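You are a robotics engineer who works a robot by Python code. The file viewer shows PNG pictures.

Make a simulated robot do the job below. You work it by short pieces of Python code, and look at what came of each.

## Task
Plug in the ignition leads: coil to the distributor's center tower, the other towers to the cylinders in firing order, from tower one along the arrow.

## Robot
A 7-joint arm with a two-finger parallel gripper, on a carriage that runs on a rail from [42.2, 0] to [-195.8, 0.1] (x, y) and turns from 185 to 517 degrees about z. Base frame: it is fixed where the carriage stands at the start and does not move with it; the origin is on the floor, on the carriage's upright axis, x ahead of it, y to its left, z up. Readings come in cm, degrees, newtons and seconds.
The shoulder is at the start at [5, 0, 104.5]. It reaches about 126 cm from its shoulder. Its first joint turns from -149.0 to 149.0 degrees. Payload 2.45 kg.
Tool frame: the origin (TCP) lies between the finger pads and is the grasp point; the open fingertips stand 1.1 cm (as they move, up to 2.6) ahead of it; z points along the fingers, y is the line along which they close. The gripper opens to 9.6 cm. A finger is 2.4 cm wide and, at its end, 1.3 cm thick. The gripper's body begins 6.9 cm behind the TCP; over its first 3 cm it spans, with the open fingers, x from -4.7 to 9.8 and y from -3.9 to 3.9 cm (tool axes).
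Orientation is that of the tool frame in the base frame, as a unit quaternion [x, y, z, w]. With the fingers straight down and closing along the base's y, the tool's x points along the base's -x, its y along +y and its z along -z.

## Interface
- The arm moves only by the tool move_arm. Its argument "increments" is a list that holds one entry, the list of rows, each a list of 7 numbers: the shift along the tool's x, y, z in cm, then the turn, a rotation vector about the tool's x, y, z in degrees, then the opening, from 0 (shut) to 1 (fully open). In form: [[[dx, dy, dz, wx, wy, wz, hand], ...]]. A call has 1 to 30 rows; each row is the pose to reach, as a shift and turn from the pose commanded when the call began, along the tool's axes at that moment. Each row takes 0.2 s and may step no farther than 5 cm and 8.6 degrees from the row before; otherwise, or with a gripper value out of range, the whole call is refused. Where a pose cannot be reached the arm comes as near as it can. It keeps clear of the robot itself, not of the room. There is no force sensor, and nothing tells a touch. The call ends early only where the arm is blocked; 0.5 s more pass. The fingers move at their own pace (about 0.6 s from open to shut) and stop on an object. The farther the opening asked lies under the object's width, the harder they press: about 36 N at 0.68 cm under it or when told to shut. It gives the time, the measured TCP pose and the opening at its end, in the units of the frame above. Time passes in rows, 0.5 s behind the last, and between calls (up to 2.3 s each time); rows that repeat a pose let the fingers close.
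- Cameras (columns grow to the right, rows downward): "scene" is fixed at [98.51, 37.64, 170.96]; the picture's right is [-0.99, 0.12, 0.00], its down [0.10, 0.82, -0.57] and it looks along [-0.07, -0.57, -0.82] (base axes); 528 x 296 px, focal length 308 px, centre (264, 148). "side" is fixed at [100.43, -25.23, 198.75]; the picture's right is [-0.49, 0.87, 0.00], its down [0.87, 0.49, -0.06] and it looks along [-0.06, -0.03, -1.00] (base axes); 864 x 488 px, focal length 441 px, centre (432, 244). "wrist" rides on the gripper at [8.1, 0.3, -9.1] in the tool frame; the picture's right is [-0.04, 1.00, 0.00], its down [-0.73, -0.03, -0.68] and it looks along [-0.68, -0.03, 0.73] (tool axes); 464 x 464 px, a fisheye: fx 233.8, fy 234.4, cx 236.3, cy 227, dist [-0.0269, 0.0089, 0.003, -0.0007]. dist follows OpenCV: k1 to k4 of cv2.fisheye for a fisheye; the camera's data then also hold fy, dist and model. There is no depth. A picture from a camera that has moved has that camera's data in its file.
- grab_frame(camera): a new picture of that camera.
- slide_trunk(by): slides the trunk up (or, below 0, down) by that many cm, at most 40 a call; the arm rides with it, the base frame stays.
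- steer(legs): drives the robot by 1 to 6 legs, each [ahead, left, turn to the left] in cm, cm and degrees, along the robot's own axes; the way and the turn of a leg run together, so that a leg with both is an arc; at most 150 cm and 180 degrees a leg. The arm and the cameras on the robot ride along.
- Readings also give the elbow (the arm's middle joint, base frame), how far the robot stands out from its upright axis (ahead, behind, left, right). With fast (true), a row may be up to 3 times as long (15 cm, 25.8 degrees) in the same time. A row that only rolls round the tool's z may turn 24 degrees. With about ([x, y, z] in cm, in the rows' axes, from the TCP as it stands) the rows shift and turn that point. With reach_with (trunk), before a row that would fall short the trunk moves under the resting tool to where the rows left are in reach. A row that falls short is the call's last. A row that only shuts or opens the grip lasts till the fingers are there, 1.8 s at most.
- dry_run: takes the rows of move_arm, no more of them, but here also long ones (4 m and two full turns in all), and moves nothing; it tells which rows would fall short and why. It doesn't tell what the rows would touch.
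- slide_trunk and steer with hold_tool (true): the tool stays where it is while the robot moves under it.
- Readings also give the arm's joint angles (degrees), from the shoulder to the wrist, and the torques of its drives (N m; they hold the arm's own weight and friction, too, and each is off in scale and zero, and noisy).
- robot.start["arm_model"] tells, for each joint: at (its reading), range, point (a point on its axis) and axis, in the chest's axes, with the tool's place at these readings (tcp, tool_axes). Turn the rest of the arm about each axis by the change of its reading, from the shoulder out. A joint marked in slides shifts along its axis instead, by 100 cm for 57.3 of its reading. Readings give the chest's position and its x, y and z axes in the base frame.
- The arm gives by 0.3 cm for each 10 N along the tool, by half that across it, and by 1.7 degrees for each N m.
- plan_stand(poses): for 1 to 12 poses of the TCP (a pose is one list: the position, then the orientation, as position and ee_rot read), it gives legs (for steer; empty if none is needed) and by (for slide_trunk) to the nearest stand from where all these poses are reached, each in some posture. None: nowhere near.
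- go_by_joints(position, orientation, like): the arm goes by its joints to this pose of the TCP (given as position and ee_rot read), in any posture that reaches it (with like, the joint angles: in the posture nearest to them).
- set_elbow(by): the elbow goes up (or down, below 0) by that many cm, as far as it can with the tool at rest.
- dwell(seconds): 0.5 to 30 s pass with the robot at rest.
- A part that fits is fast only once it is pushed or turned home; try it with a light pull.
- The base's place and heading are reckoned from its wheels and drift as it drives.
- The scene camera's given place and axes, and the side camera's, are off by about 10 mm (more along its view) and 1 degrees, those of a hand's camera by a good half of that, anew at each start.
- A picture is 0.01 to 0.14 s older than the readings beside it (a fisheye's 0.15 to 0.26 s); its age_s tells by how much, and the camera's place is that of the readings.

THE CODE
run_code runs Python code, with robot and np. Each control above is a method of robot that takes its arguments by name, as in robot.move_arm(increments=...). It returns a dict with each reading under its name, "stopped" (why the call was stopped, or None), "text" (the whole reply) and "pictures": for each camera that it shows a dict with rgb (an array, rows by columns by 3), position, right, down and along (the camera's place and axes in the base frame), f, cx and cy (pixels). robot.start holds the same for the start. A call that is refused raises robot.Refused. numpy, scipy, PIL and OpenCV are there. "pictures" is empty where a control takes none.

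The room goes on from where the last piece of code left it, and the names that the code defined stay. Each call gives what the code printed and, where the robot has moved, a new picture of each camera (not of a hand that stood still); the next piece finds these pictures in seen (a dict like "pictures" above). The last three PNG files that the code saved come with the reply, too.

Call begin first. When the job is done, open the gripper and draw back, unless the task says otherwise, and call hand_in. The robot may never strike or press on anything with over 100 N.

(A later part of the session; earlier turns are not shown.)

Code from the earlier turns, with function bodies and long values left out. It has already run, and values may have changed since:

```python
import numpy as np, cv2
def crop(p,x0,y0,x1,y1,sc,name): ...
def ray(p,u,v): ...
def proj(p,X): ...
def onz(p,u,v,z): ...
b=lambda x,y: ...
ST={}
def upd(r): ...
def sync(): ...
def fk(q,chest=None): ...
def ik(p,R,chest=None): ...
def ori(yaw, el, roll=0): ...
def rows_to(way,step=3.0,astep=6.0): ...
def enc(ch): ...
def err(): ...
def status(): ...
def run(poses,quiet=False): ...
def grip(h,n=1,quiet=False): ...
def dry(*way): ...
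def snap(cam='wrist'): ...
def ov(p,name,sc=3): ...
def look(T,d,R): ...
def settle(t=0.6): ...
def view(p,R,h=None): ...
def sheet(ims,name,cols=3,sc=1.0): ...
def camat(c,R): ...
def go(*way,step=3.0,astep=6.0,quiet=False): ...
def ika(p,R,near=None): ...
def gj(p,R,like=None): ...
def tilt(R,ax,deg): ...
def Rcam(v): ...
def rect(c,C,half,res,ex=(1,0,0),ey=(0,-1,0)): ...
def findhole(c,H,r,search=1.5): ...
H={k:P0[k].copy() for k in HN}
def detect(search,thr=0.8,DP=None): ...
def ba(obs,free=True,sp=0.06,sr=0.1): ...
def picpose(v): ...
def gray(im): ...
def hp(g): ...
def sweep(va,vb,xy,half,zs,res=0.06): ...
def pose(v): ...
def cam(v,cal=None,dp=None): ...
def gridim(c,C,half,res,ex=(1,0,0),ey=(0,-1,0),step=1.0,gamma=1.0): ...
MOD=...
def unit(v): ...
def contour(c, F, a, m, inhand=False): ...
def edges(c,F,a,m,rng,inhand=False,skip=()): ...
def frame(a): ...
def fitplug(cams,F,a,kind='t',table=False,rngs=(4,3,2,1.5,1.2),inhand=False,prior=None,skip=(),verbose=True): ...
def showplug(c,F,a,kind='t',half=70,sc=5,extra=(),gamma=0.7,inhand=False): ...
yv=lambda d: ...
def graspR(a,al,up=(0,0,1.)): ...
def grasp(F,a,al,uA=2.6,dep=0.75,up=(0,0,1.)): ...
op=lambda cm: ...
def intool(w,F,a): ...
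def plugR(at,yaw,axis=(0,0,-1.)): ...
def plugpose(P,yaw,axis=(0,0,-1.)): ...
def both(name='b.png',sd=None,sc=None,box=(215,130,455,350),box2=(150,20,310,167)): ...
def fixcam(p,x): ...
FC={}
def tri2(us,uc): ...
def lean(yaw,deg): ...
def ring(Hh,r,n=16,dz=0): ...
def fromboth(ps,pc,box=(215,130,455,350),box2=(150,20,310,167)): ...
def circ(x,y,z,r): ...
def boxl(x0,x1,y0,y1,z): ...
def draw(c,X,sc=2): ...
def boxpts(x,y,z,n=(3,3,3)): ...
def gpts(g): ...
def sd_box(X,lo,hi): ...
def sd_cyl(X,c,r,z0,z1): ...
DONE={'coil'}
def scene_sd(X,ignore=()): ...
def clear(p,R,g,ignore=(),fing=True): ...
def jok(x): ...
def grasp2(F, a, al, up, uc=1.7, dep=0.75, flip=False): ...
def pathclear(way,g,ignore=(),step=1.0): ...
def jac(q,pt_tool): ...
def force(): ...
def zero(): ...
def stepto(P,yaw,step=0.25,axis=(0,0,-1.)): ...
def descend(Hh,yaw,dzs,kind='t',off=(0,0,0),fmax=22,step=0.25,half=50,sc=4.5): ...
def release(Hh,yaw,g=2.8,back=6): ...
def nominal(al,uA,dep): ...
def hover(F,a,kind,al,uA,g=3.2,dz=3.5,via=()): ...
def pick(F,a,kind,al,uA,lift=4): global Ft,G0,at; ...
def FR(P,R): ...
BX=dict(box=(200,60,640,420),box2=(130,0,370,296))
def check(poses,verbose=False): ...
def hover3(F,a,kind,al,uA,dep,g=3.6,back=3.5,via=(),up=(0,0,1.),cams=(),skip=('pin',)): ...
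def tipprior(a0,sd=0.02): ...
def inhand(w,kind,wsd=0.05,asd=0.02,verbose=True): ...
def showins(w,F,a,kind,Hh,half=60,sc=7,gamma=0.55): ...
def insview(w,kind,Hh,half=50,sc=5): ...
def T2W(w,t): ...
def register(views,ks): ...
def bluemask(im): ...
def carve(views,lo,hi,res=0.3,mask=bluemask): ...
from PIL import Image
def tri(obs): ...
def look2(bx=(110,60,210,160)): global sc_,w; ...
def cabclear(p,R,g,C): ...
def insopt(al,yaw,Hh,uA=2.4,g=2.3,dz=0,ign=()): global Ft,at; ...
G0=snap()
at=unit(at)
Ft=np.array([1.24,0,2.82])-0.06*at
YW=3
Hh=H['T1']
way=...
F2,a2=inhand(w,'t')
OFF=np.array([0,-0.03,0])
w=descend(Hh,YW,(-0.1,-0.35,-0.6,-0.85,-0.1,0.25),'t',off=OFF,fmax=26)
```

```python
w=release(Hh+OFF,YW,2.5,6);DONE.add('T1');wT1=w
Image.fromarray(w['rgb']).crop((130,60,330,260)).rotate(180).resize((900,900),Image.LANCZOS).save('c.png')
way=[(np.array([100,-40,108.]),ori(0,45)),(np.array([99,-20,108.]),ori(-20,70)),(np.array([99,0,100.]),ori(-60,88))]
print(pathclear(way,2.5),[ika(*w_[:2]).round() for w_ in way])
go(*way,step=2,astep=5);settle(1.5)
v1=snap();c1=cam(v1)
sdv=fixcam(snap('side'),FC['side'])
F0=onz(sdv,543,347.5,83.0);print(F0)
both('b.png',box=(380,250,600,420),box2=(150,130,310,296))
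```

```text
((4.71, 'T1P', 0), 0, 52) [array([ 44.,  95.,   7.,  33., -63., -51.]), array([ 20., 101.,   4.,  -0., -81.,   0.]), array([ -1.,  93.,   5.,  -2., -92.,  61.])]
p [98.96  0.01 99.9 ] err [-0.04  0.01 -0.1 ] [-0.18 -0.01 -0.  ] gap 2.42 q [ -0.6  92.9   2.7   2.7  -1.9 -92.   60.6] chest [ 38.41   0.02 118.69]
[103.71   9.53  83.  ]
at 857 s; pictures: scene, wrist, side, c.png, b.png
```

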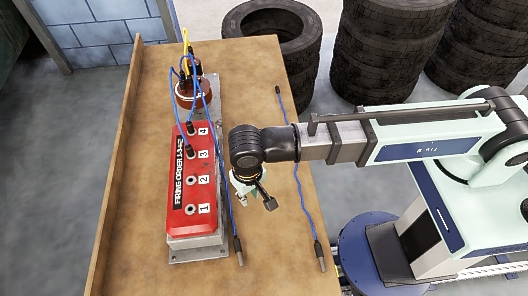

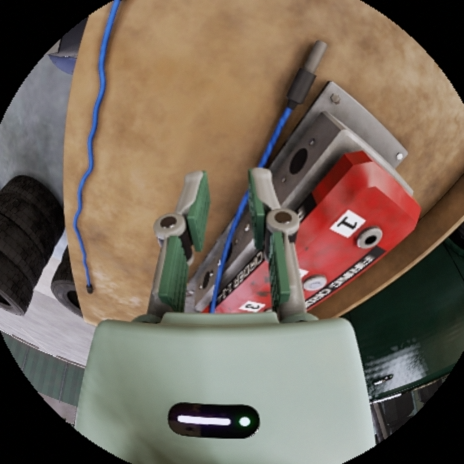

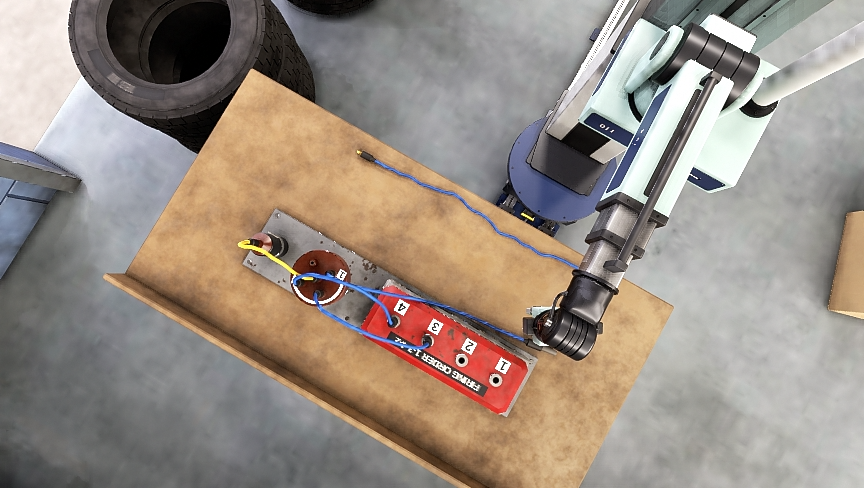

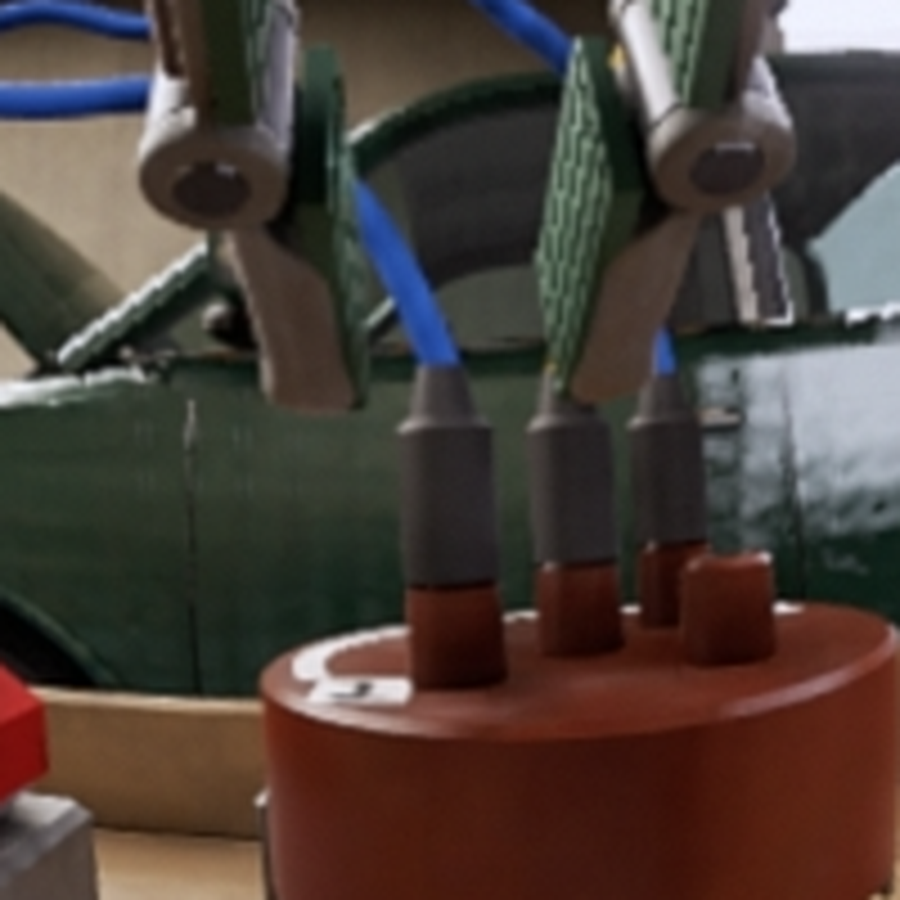

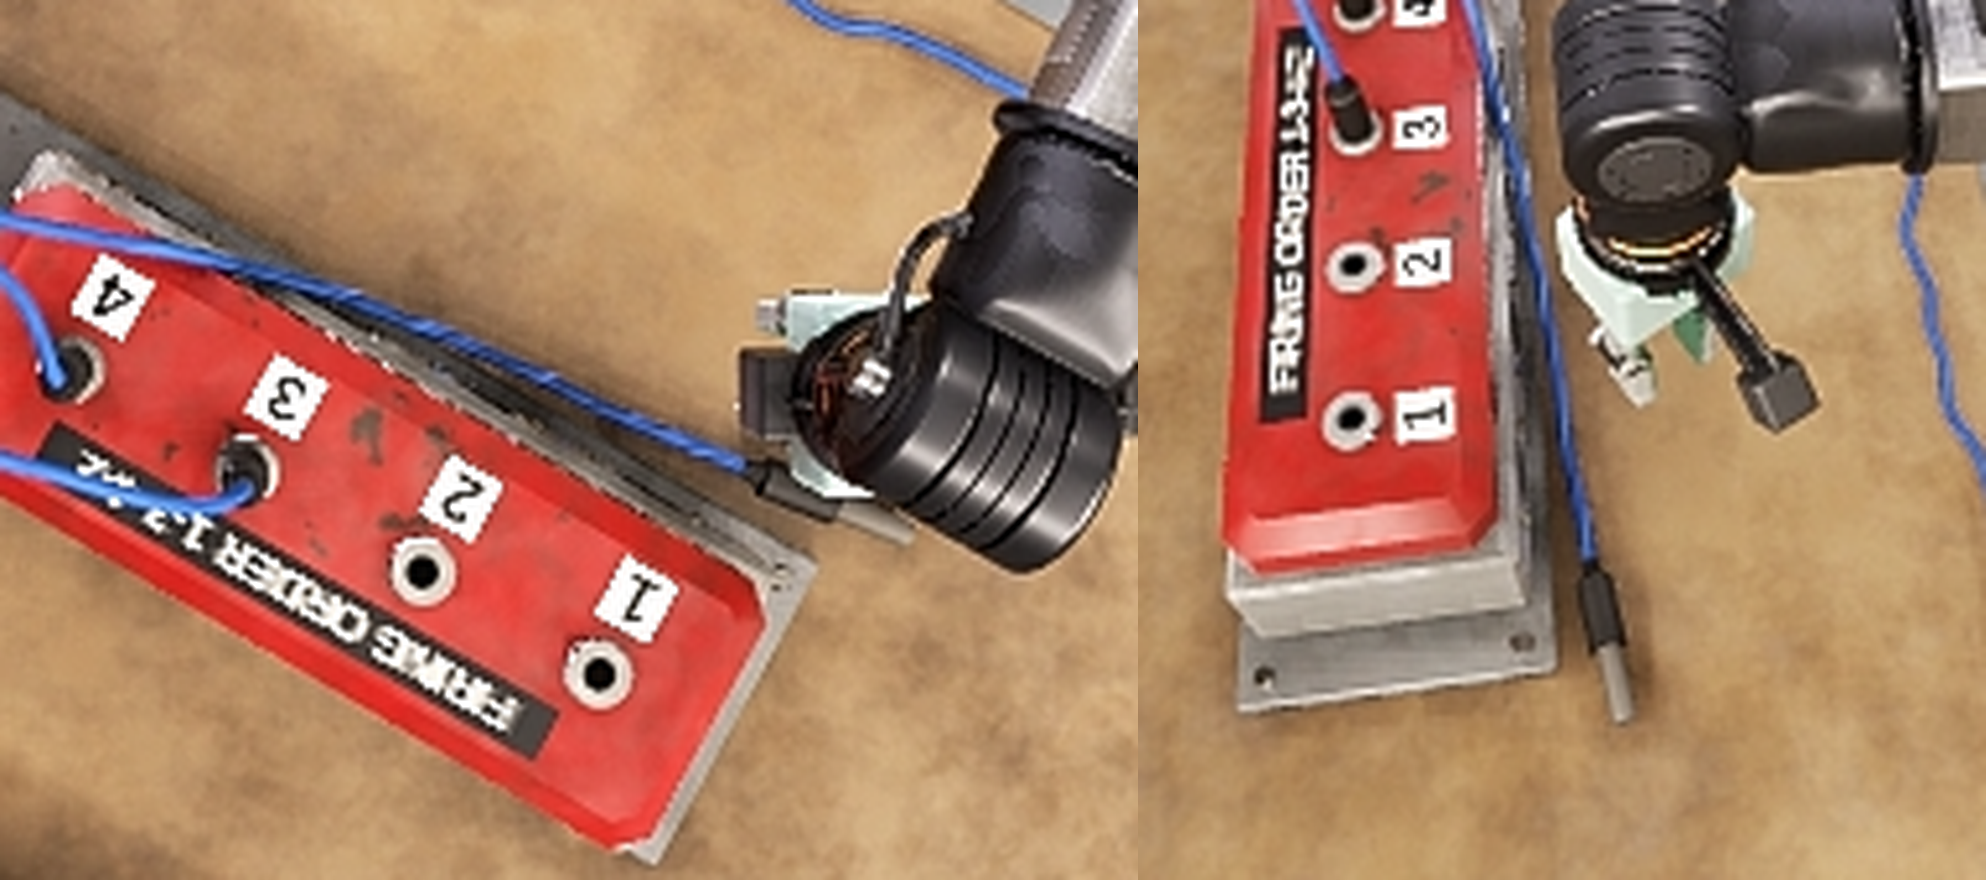

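```python
F,a=fitplug([c1],F0,yv(94),'s',table=True,skip=())
way=[(np.array([102,7,95.]),ori(-86,80))]
print(pathclear(way,2.5),[ika(*w_[:2]).round() for w_ in way])
go(*way,step=1.5,astep=5);settle(1);v2=snap();c2=cam(v2)
F,a=fitplug([c2],F,a,'s',table=True,skip=())
Fx,ax=fitplug([c1,c2],F,a,'s',table=False,skip=())
sheet([showplug(c1,F,a,'s',half=60,sc=6),showplug(c2,F,a,'s',half=60,sc=6)],'a.png',2)
for al in (60,65,70):
  for tl in (0,6,12):
    up=(-np.sin(np.radians(tl)),0,np.cos(np.radians(tl)))
    gp,gR=grasp(F,a,al,3.3,0.87,up);G=gpts(2.6);X=G[:,:3]@gR.T+gp
    print(al,tl,{k:(round(float((d-G[:,3]).min()),2),int(G[(d-G[:,3]).argmin(),4])) for k,d in scene_sd(X,()).items() if (d-G[:,3]).min()<2},ika(gp,gR).round())
```

```text
F [103.87   9.2   83.02] a [-0.143, 0.99, -0.0] yaw 98.2 pitch -0.0 {'boot': (20, 0.036), 'taper': (6, 0.018), 'pin': (19, -0.108), 'front': (11, 0.0), 'rear': (5, 0.0), 'tip': (5, 0.012)}
((3.61, 'cover', 0), 9, 10) [array([-10.,  88.,   8., -10., -89.,  97.])]
p [102.05   7.08  94.88] err [ 0.05  0.08 -0.12] [ 0.1   0.01 -0.18] gap 2.42 q [-10.3  87.7   3.8   3.8  -9.7 -88.9  96.8] chest [ 38.41   0.01 118.69]
F [103.85   9.15  83.02] a [-0.145, 0.989, 0.0] yaw 98.3 pitch 0.0 {'boot': (20, 0.01), 'taper': (6, 0.01), 'pin': (20, -0.054), 'front': (8, 0.0), 'pinbase': (3, -0.009), 'rear': (5, -0.01), 'tip': (2, -0.005)}
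F [103.85   9.18  83.08] a [-0.144, 0.99, -0.0] yaw 98.3 pitch -0.0 {'boot': (40, 0.019), 'taper': (12, 0.01), 'pin': (39, -0.083), 'front': (19, 0.0), 'rear': (10, -0.011), 'tip': (8, 0.0), 'pinbase': (3, -0.009)}
60 0 {'table': (0.15, 0), 'plate': (-0.28, 0), 'eng': (-0.62, 1), 'cover': (-0.72, 2)} [  5.  77.  11.  29. -85.  72.]
60 6 {'table': (-0.1, 0), 'plate': (-0.28, 0), 'eng': (-0.12, 1), 'cover': (0.31, 2)} [  5.  76.   9.  31. -80.  68.]
60 12 {'table': (-0.34, 0), 'plate': (-0.11, 0), 'eng': (0.3, 1), 'cover': (1.1, 2)} [  6.  75.   8.  33. -75.  64.]
65 0 {'table': (0.16, 0), 'plate': (-0.27, 0), 'eng': (-0.5, 1), 'cover': (-0.57, 2)} [  3.  77.  10.  25. -83.  74.]
65 6 {'table': (-0.1, 0), 'plate': (-0.28, 0), 'eng': (-0.05, 1), 'cover': (0.46, 2)} [  3.  77.   9.  26. -78.  71.]
65 12 {'table': (-0.34, 0), 'plate': (-0.11, 0), 'eng': (0.39, 1), 'cover': (1.31, 2)} [  4.  76.   8.  28. -72.  67.]
70 0 {'table': (0.16, 0), 'plate': (-0.27, 0), 'eng': (-0.41, 1), 'cover': (-0.42, 2)} [  1.  78.  10.  20. -82.  77.]
70 6 {'table': (-0.1, 0), 'plate': (-0.28, 0), 'eng': (0.02, 1), 'cover': (0.62, 2)} [  1.  77.   9.  21. -76.  74.]
70 12 {'table': (-0.34, 0), 'plate': (-0.11, 0), 'eng': (0.47, 1), 'cover': (1.47, 1)} [  2.  76.   7.  23. -70.  71.]
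at 860 s; pictures: scene, wrist, side, a.png
```

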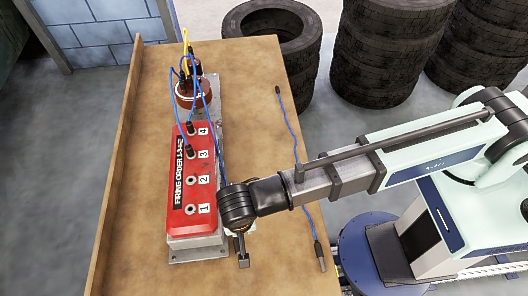

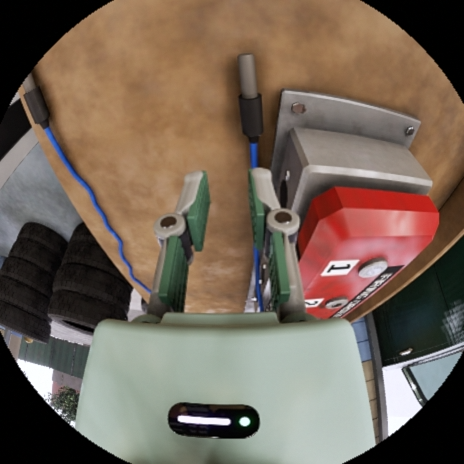

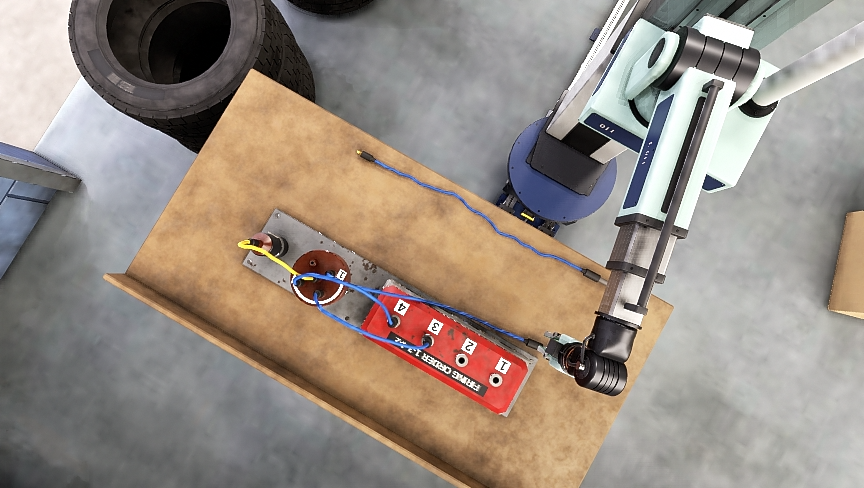

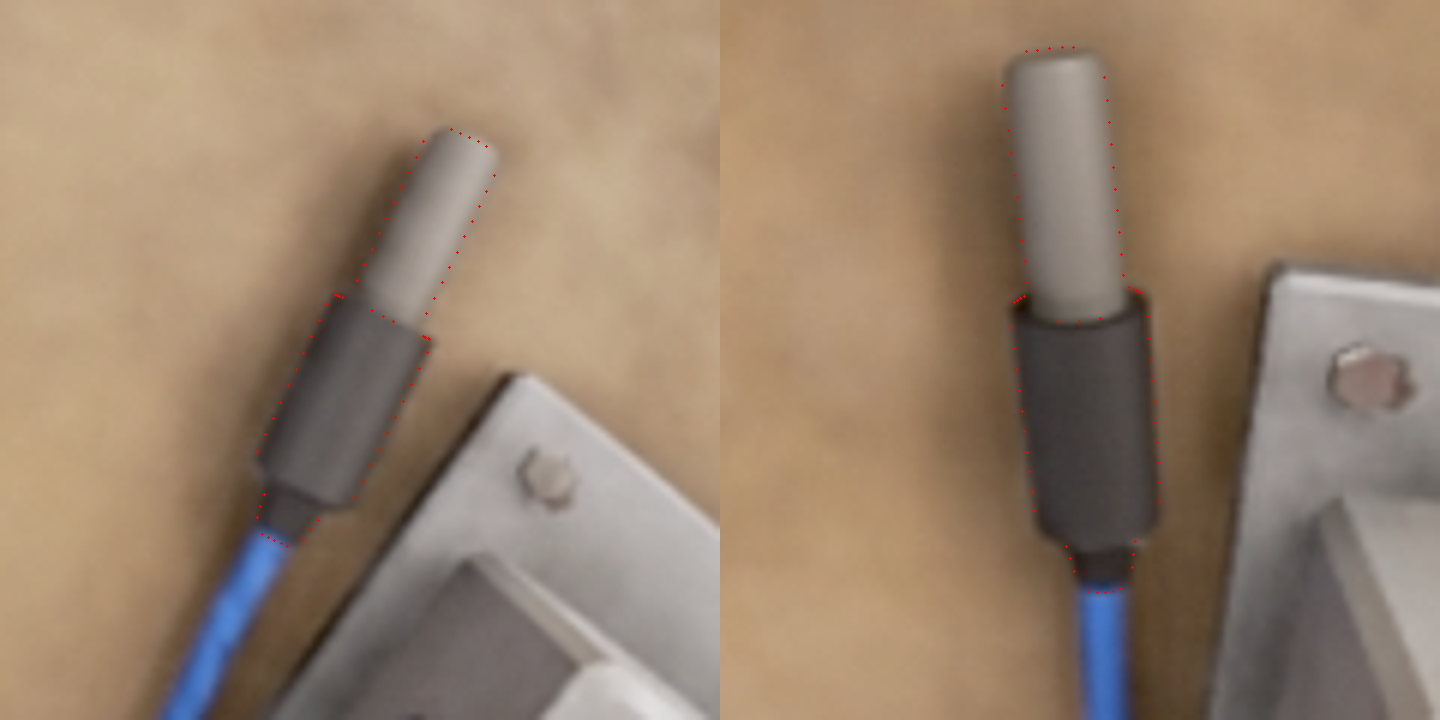

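```python
def rep(gp,gR,g):
    G=gpts(g);X=G[:,:3]@gR.T+gp
    return {k:(round(float((d-G[:,3]).min()),2),int(G[(d-G[:,3]).argmin(),4])) for k,d in scene_sd(X,()).items() if (d-G[:,3]).min()<2}
n=np.array([a[1],-a[0],0])  # toward +x side
gp,gR=grasp(F-0.25*n,a,90,2.5,0.05)
print(gp,rep(gp,gR,3.1),ika(gp,gR).round())
go((gp+[0,0,3],gR,op(3.1)),step=1,quiet=True);settle();v3=snap();c3=cam(v3)
F,a=fitplug([c3],F,a,'s',table=True,skip=('pin',),rngs=(2,1.5,1.2))
print([onz(c3,*u_,82.8) for u_ in []])
ex=[np.array([106.6,y_,82.8]) for y_ in np.arange(0,10.1,0.5)]+[np.array([107.6,6.2,z_]) for z_ in np.arange(83,90.3,0.5)]
sheet([showplug(c3,F,a,'s',half=110,sc=4,extra=ex)],'a.png',1)
```

```text
[103.79   7.83  85.57] {'table': (0.99, 0), 'plate': (0.19, 0), 'eng': (0.95, 1), 'cover': (0.61, 2)} [ -7.  79.   9.   0. -79.  89.]
F [103.81   9.12  83.02] a [-0.135, 0.991, 0.0] yaw 97.8 pitch 0.0 {'boot': (20, 0.0), 'taper': (5, 0.0), 'front': (8, 0.0), 'pinbase': (3, -0.014), 'rear': (5, -0.008), 'tip': (5, -0.007)}
[]
at 862 s; pictures: scene, wrist, side, a.png
```

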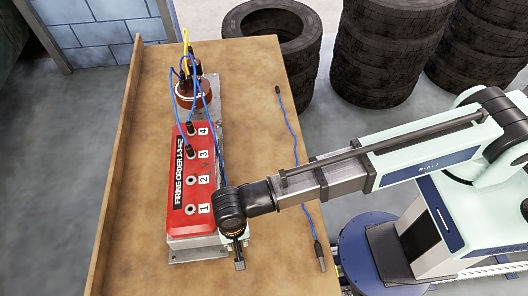

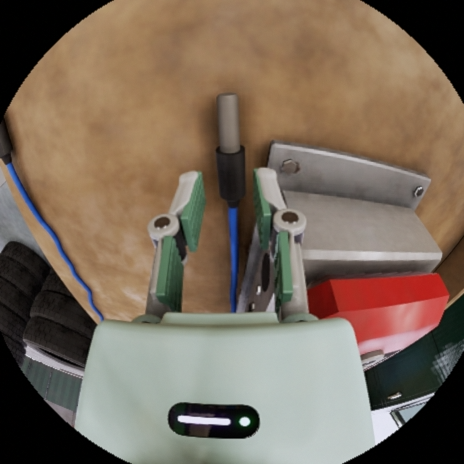

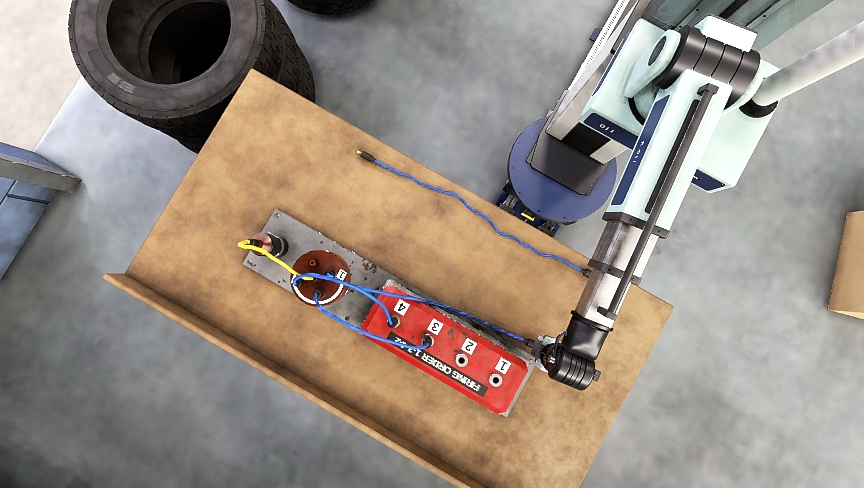

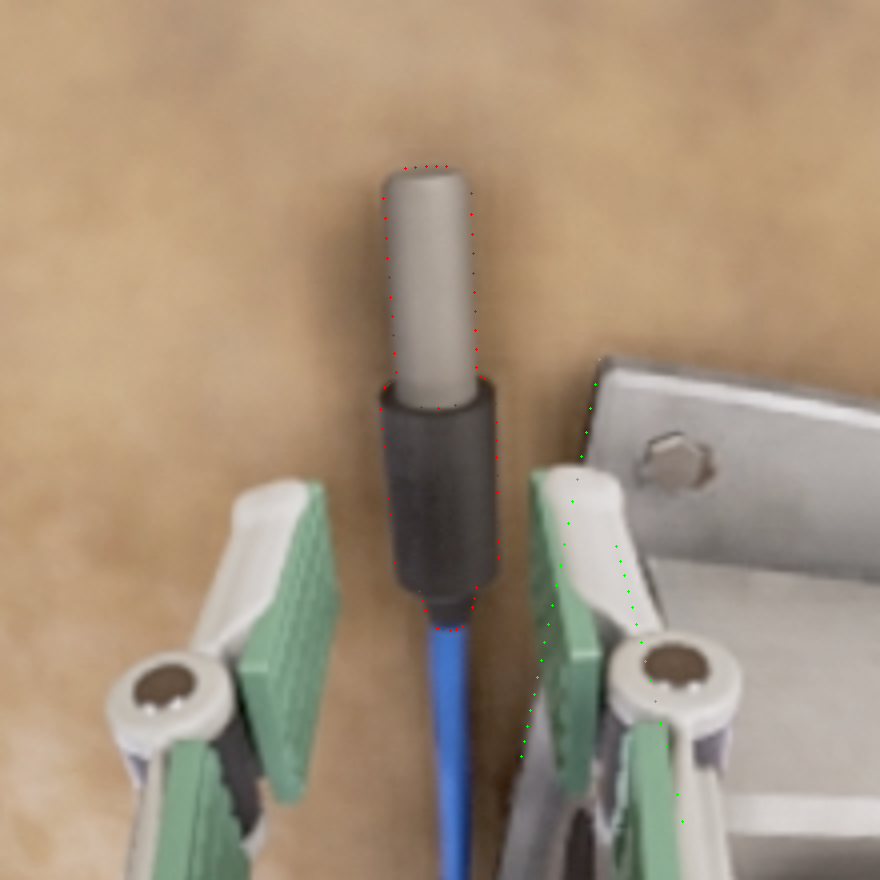

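```python
n=np.array([a[1],-a[0],0])
gp,gR=grasp(F-0.25*n,a,90,2.5,0.0)
go((gp+[0,0,1],gR),step=0.6,quiet=True);settle();zero();go((gp,gR),step=0.25,quiet=True);settle();print(force().round(1),err())
go((gp-0.8*n,gR),step=0.2,quiet=True)
go((gp-1.4*n+[0,0,-0.5],gR),step=0.2,quiet=True)
go((gp-3.6*n+[0,0,-0.6],gR),step=0.35,quiet=True);settle(1);print(force().round(1),err());v4=snap();c4_=cam(v4)
F,a=fitplug([c4_],F-3.3*n,a,'s',table=True,skip=('pin',),rngs=(3,2,1.5,1.2))
sheet([showplug(c4_,F,a,'s',half=110,sc=4)],'a.png',1)
```

```text
[ 0.3  0.2 -1. ] (array([0.01, 0.02, 0.01]), array([-0.15, -0.34, -0.08]))
[ 1.1 -0.5  0.5] (array([ 0.11, -0.07, -0.04]), array([-0.15, -0.34, -0.08]))
F [100.65   8.86  83.02] a [-0.116, 0.993, -0.0] yaw 96.7 pitch -0.0 {'boot': (16, 0.006), 'taper': (6, -0.017), 'tip': (5, -0.005)}
at 871 s; pictures: scene, wrist, side, a.png
```

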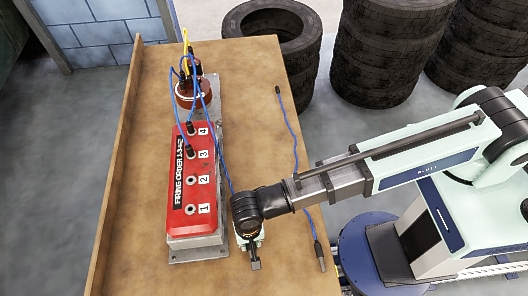

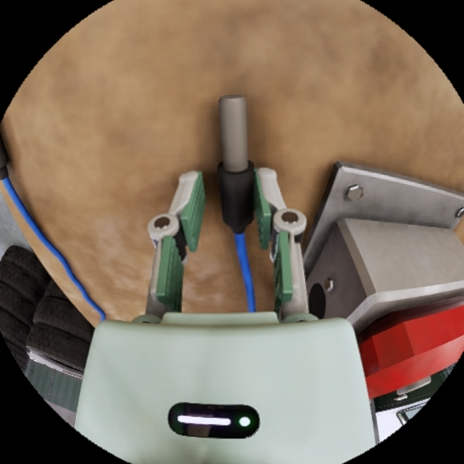

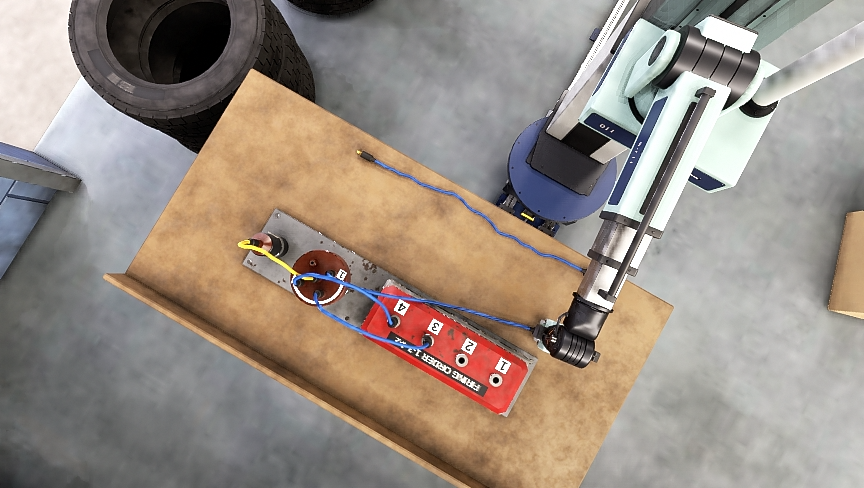

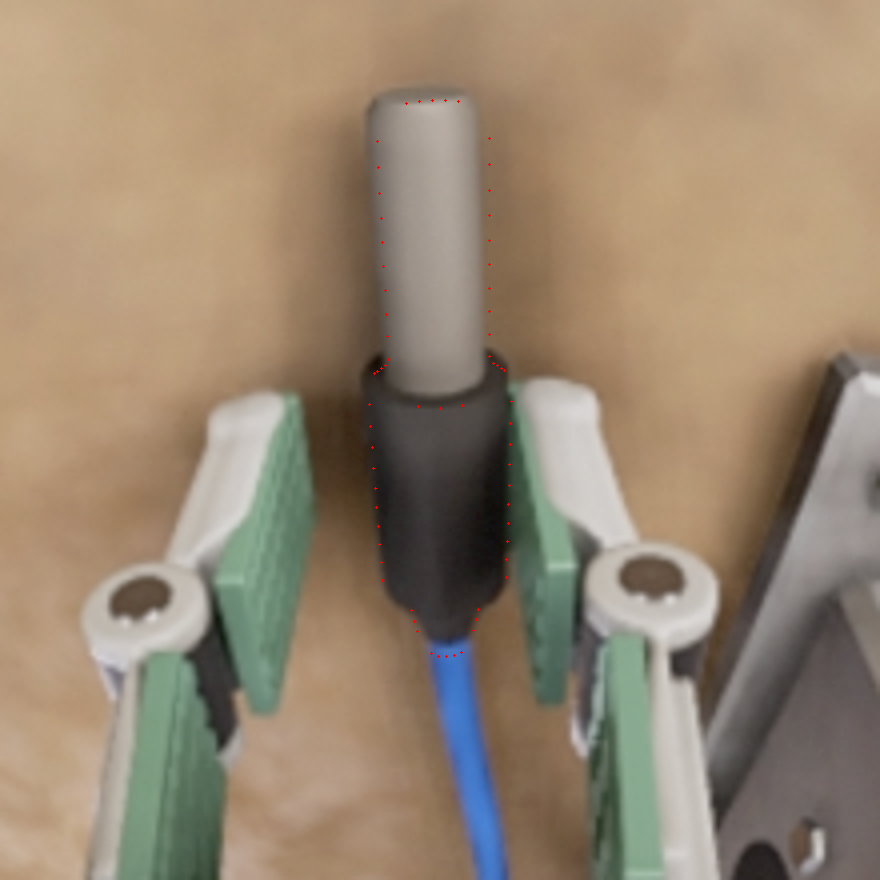

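```python
F,a=fitplug([c4_],F+0.25*a,yv(97.8),'s',table=True,skip=(),rngs=(2,1.5,1.2))
for al,uA,dep in ((80,2.9,0.75),(65,3.3,0.87)):
    gp,gR=grasp(F,a,al,uA,dep);print(rep(gp,gR,2.6))
gp,gR=grasp(F,a,88,2.6,0.7);go((gp,gR,op(2.6)),step=0.2,quiet=True)
for al,uA,dep in ((80,2.9,0.75),(72,3.1,0.8),(65,3.3,0.85)):
    gp,gR=grasp(F,a,al,uA,dep);go((gp,gR),step=0.4,astep=2,quiet=True)
settle(0.7);w0=snap()
F0,a0=fitplug([cam(w0)],F,a,'s',table=True,skip=(),rngs=(2,1.5,1.2))
sheet([showplug(cam(w0),F0,a0,'s',half=100,sc=4.4)],'a.png',1)
```

```text
F [100.56   9.07  83.02] a [-0.138, 0.99, 0.0] yaw 97.9 pitch 0.0 {'boot': (18, 0.012), 'taper': (4, 0.027), 'pin': (20, -0.022), 'front': (8, 0.006), 'pinbase': (3, -0.005), 'rear': (5, -0.014), 'tip': (5, -0.016)}
{'table': (0.27, 0)}
{'table': (0.15, 0)}
F [100.46   9.13  83.02] a [-0.125, 0.992, 0.0] yaw 97.2 pitch 0.0 {'boot': (15, -0.049), 'taper': (6, -0.009), 'pin': (10, 0.006), 'front': (11, 0.0), 'rear': (5, -0.006), 'tip': (5, -0.012)}
at 877 s; pictures: scene, wrist, side, a.png
```

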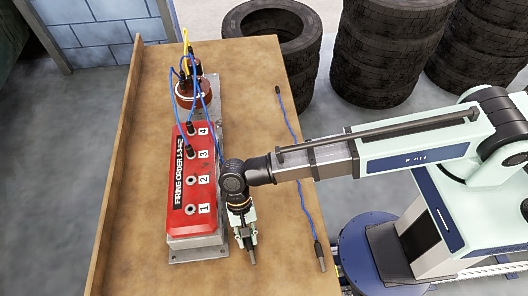

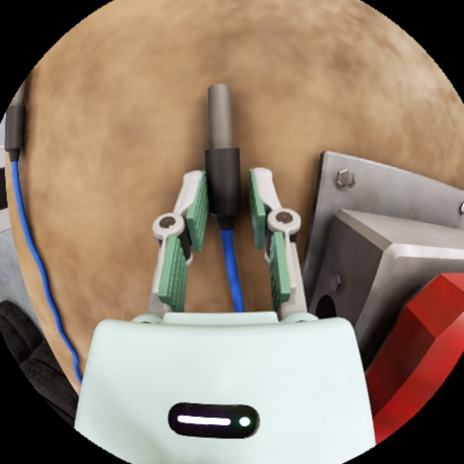

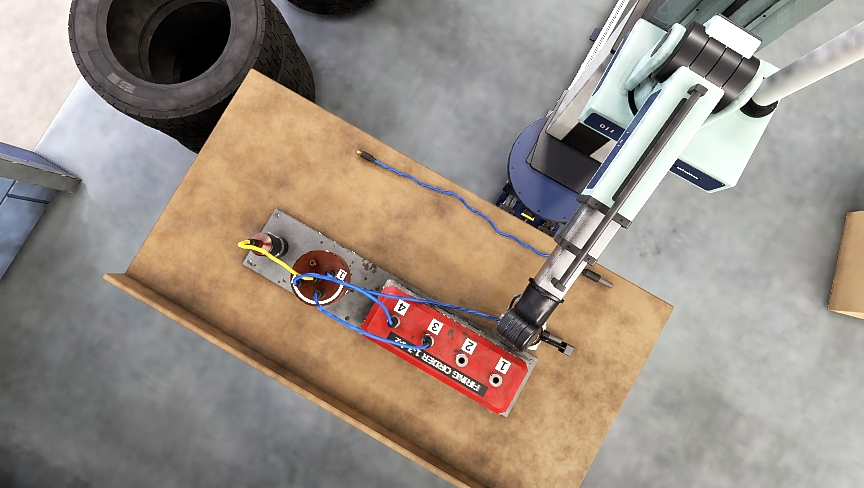

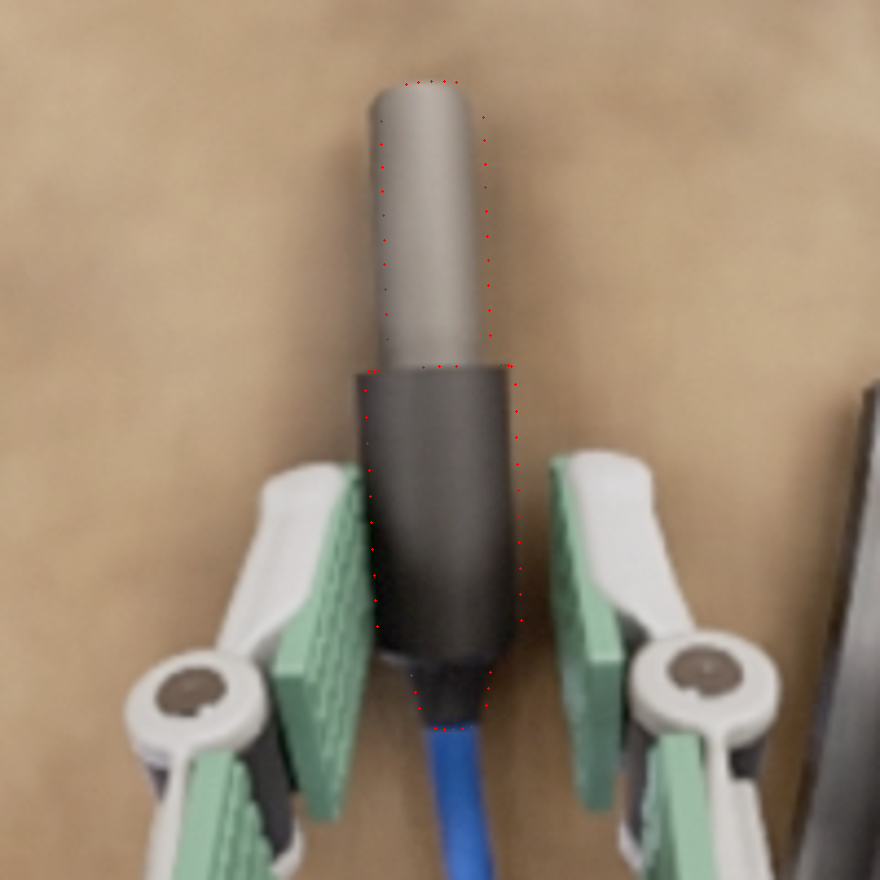

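```python
def closeon(F0,a0,kind,w0,lift=4):
    global Ft,at,G0
    d=2*MOD[kind]['R'];gp,gR=ST['cp'].copy(),ST['cR'].copy()
    grip(op(d+0.15),2,quiet=True);grip(op(d-0.5),2,quiet=True);grip(0,2,quiet=True);settle();G0=snap()
    p_,R_=cam(G0)['pose'];Fs=F0-((F0-p_)@R_[:,1])*R_[:,1];as_=unit(a0-(a0@R_[:,1])*R_[:,1])
    F1,a1=fitplug([cam(G0)],Fs,as_,kind,table=True,skip=('pin',),rngs=(2,1.5,1.2))
    f0,_=intool(w0,F0,a0);f1,at=intool(G0,F1,a1);print('in tool',f0,f1,at,'gap',ST['gap'])
    Ft=(f0+f1)/2;Ft[1]=0;at[1]=0;at=unit(at)
    go((gp+[0,0,lift],gR),step=1,quiet=True);settle();w=snap();F2,a2=inhand(w,kind)
    sheet([showplug(cam(G0),F1,a1,kind,half=100,sc=4),showplug(cam(w),T2W(w,Ft),w['pose'][1]@at,kind,half=100,sc=4)],'a.png',2)
closeon(F0,a0,'s',w0)
```

```text
F [100.58   9.17  83.02] a [-0.148, 0.989, 0.0] yaw 98.5 pitch 0.0 {'boot': (20, 0.009), 'taper': (6, -0.035), 'front': (11, 0.0), 'rear': (5, -0.006), 'tip': (5, -0.006)}
in tool [ 2.24 -0.13  3.23] [ 2.25 -0.    3.24] [ 0.91 -0.01  0.42] gap 2.02
F [100.61   9.22  87.02] a [-0.139, 0.99, -0.0] yaw 98.0 pitch -0.0 {'boot': (20, 0.003), 'front': (11, 0.0), 'tip': (5, 0.0)}
in tool [2.25 0.01 3.24] [0.905, -0.002, 0.425] was [2.24 0.   3.24] [0.905, 0.0, 0.424]
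at 881 s; pictures: scene, wrist, side, a.png
```

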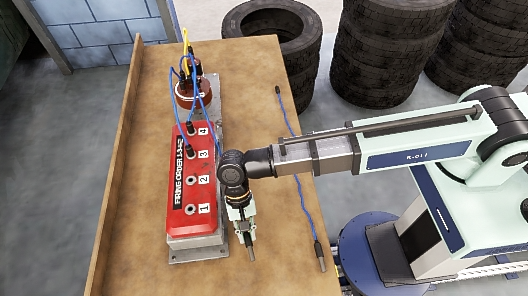

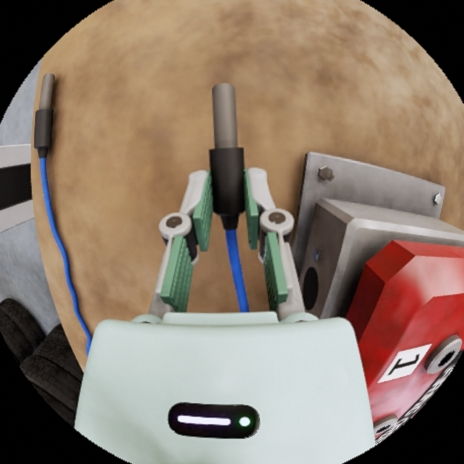

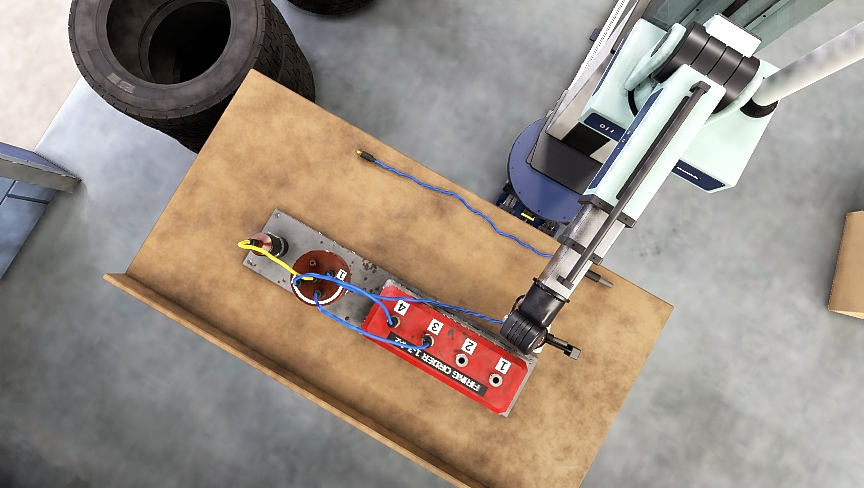

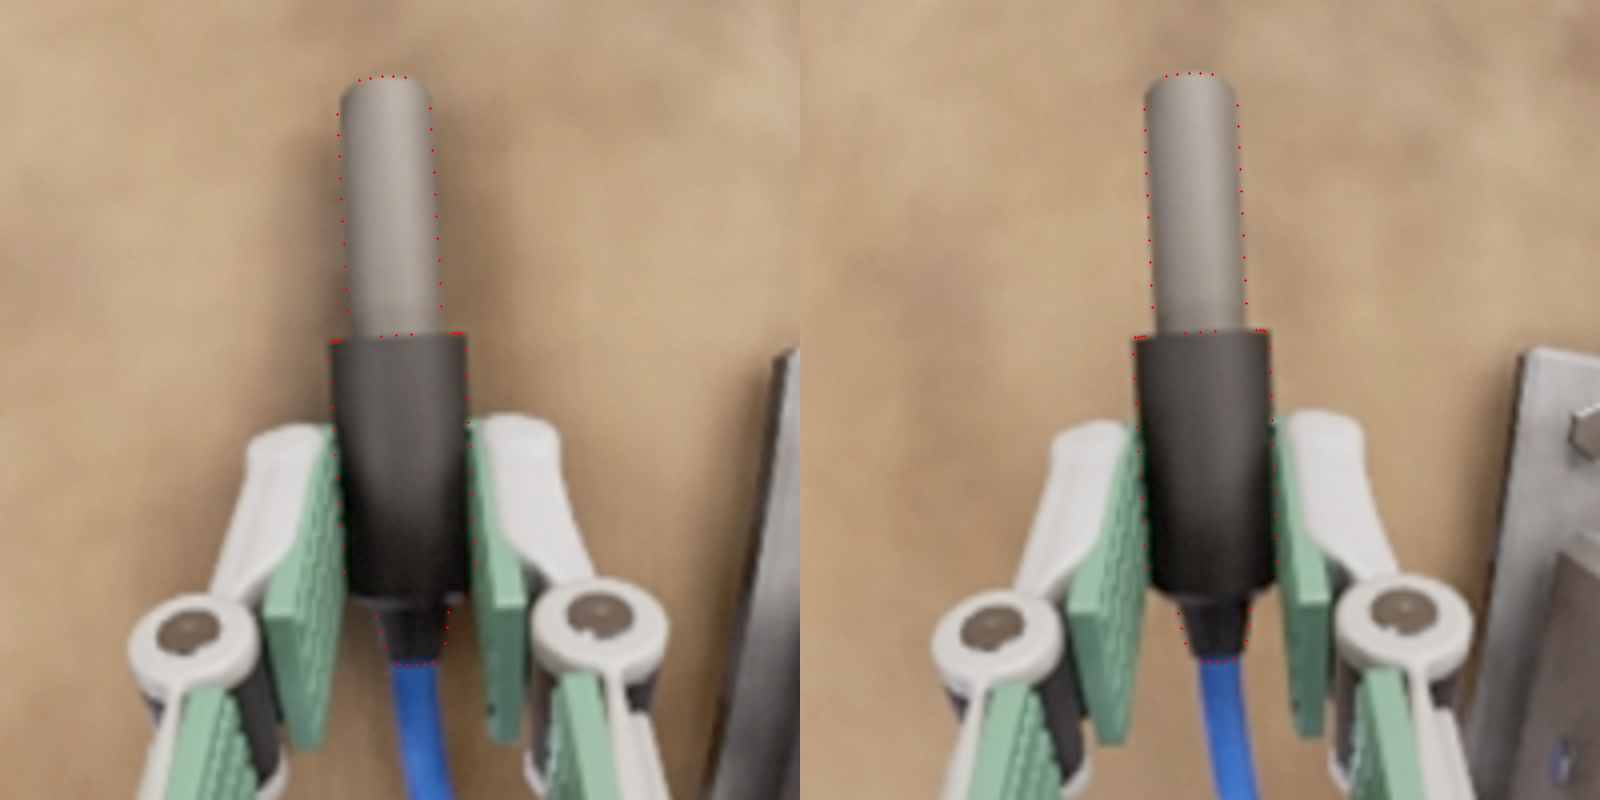

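```python
YW=-20;Hh=H['c1']
way=[FR(np.array([101.5,7,97.]),ori(-80,105)),FR(np.array([107,4,108.]),ori(-62,70)),FR(np.array([115,1,110.]),ori(-38,40)),plugpose(Hh+[4,0,11],YW),plugpose(Hh+[1.5,0,7],YW)]
print(pathclear(way,2.0),[ika(*w_[:2]).round() for w_ in way],clear(*plugpose(Hh,YW),3.5))
go(*way,step=1.3,astep=3.5);settle(2)
both('b.png',box=(260,220,560,440),box2=(130,20,290,270))
```

```text
((3.15, 'cover', 2), 0, 46) [array([  1.,  92.,   8.,  15., -95.,  79.]), array([ -9., 102.,  10., -19., -95.,  68.]), array([-12.,  99.,   8., -39., -67.,  55.]), array([ -8.,  90.,   6., -44., -37.,  50.]), array([ -8.,  86.,   4., -49., -34.,  56.])] (1.25, 'c1', 0)
p [114.97   0.73 105.74] err [ 0.09  0.1  -0.08] [ 0.22 -0.12  0.09] gap 2.02 q [ -7.8  86.    2.2   2.2 -49.  -33.8  56.4] chest [ 38.42   0.01 118.69]
at 893 s; pictures: scene, wrist, side, b.png
```

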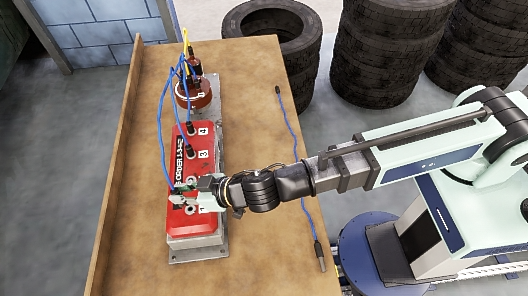

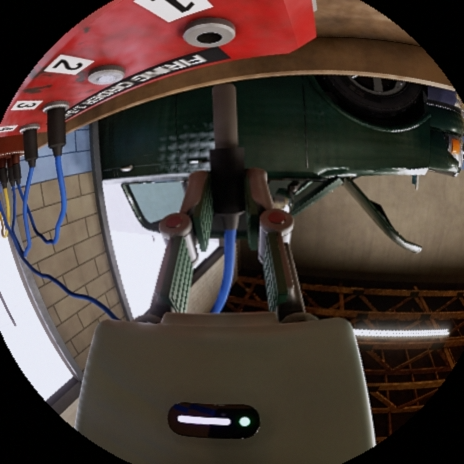

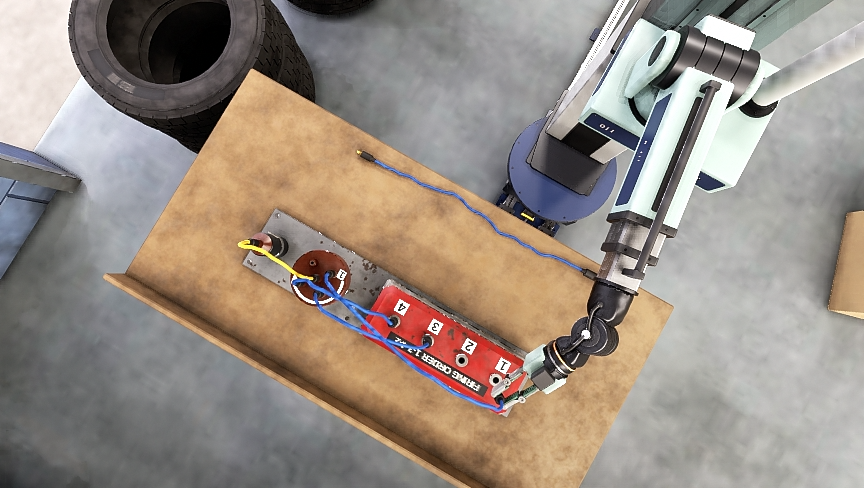

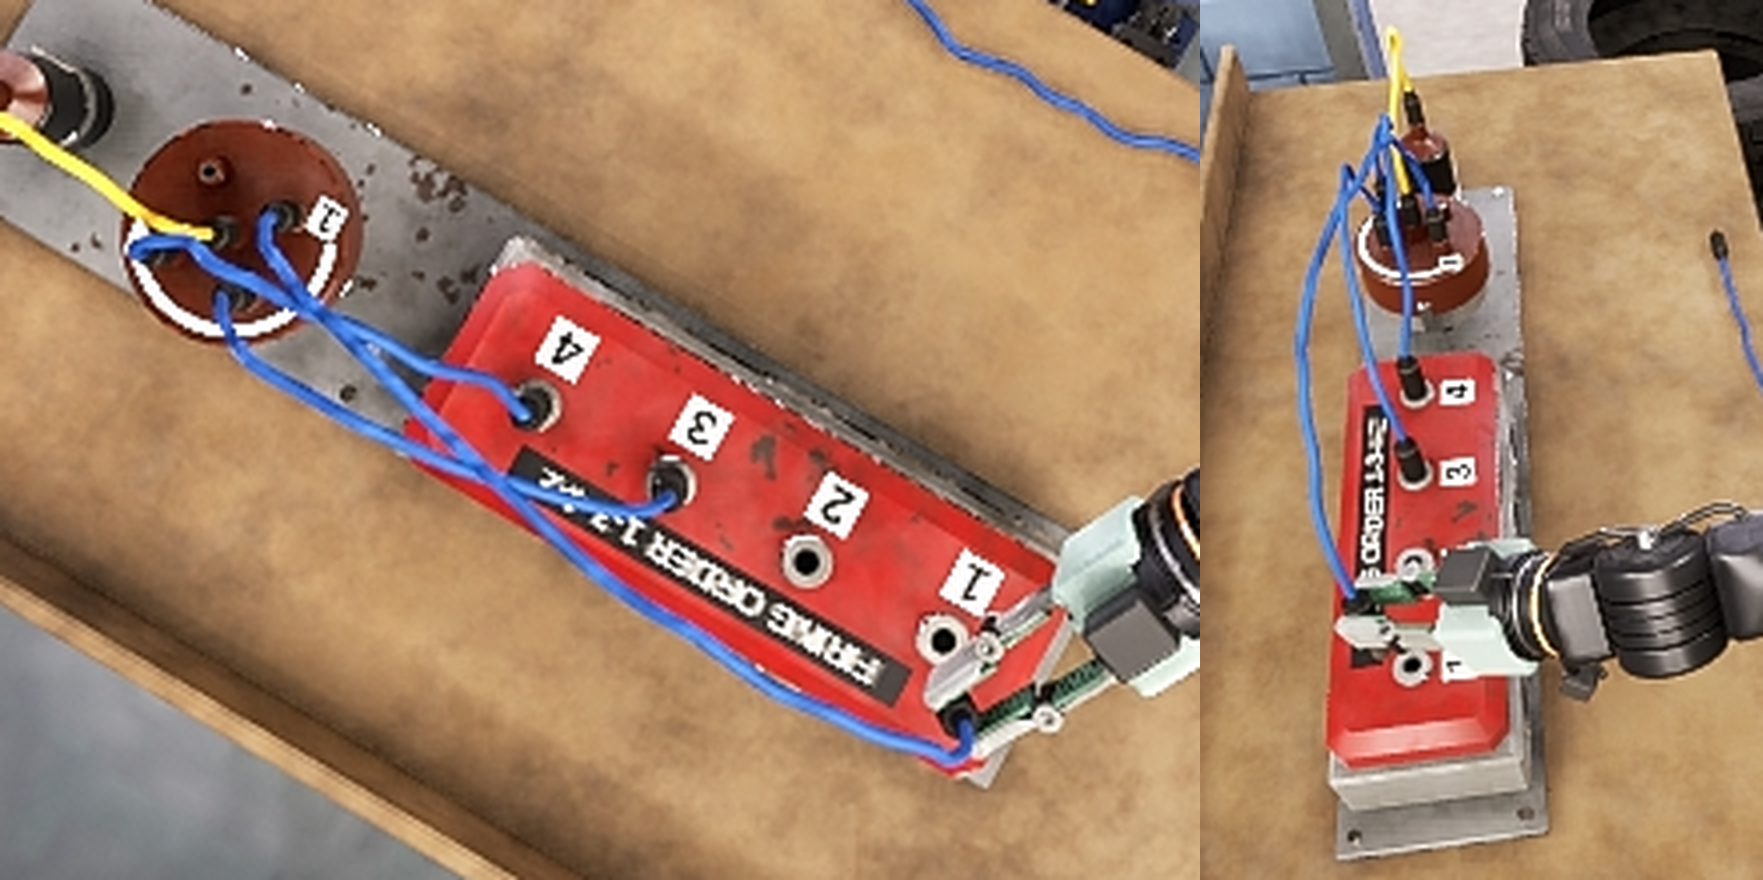

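```python
print(ika(*plugpose(Hh+[0,0,-1],YW)))
go(plugpose(Hh+[0,0,4.8],YW),step=0.6,quiet=True);settle(1);w=snap()
F2,a2=inhand(w,'s');print('tip-H',F2+4*a2-Hh,a2)
sheet([showins(w,T2W(w,Ft),w['pose'][1]@at,'s',Hh,half=110,sc=4)],'a.png',1)
```

```text
[ -8.09  77.36   4.2  -60.67 -29.27  69.98]
F [115.22   0.09  99.98] a [-0.007, 0.006, -1.0] yaw 137.5 pitch -89.5 {'boot': (16, -0.003), 'front': (7, 0.0), 'tip': (5, -0.0)}
in tool [2.26 0.01 3.22] [0.909, 0.001, 0.417] was [2.24 0.   3.24] [0.905, 0.0, 0.424]
tip-H [-0.04  0.16  0.57] [-0.01  0.01 -1.  ]
at 896 s; pictures: scene, wrist, side, a.png
```

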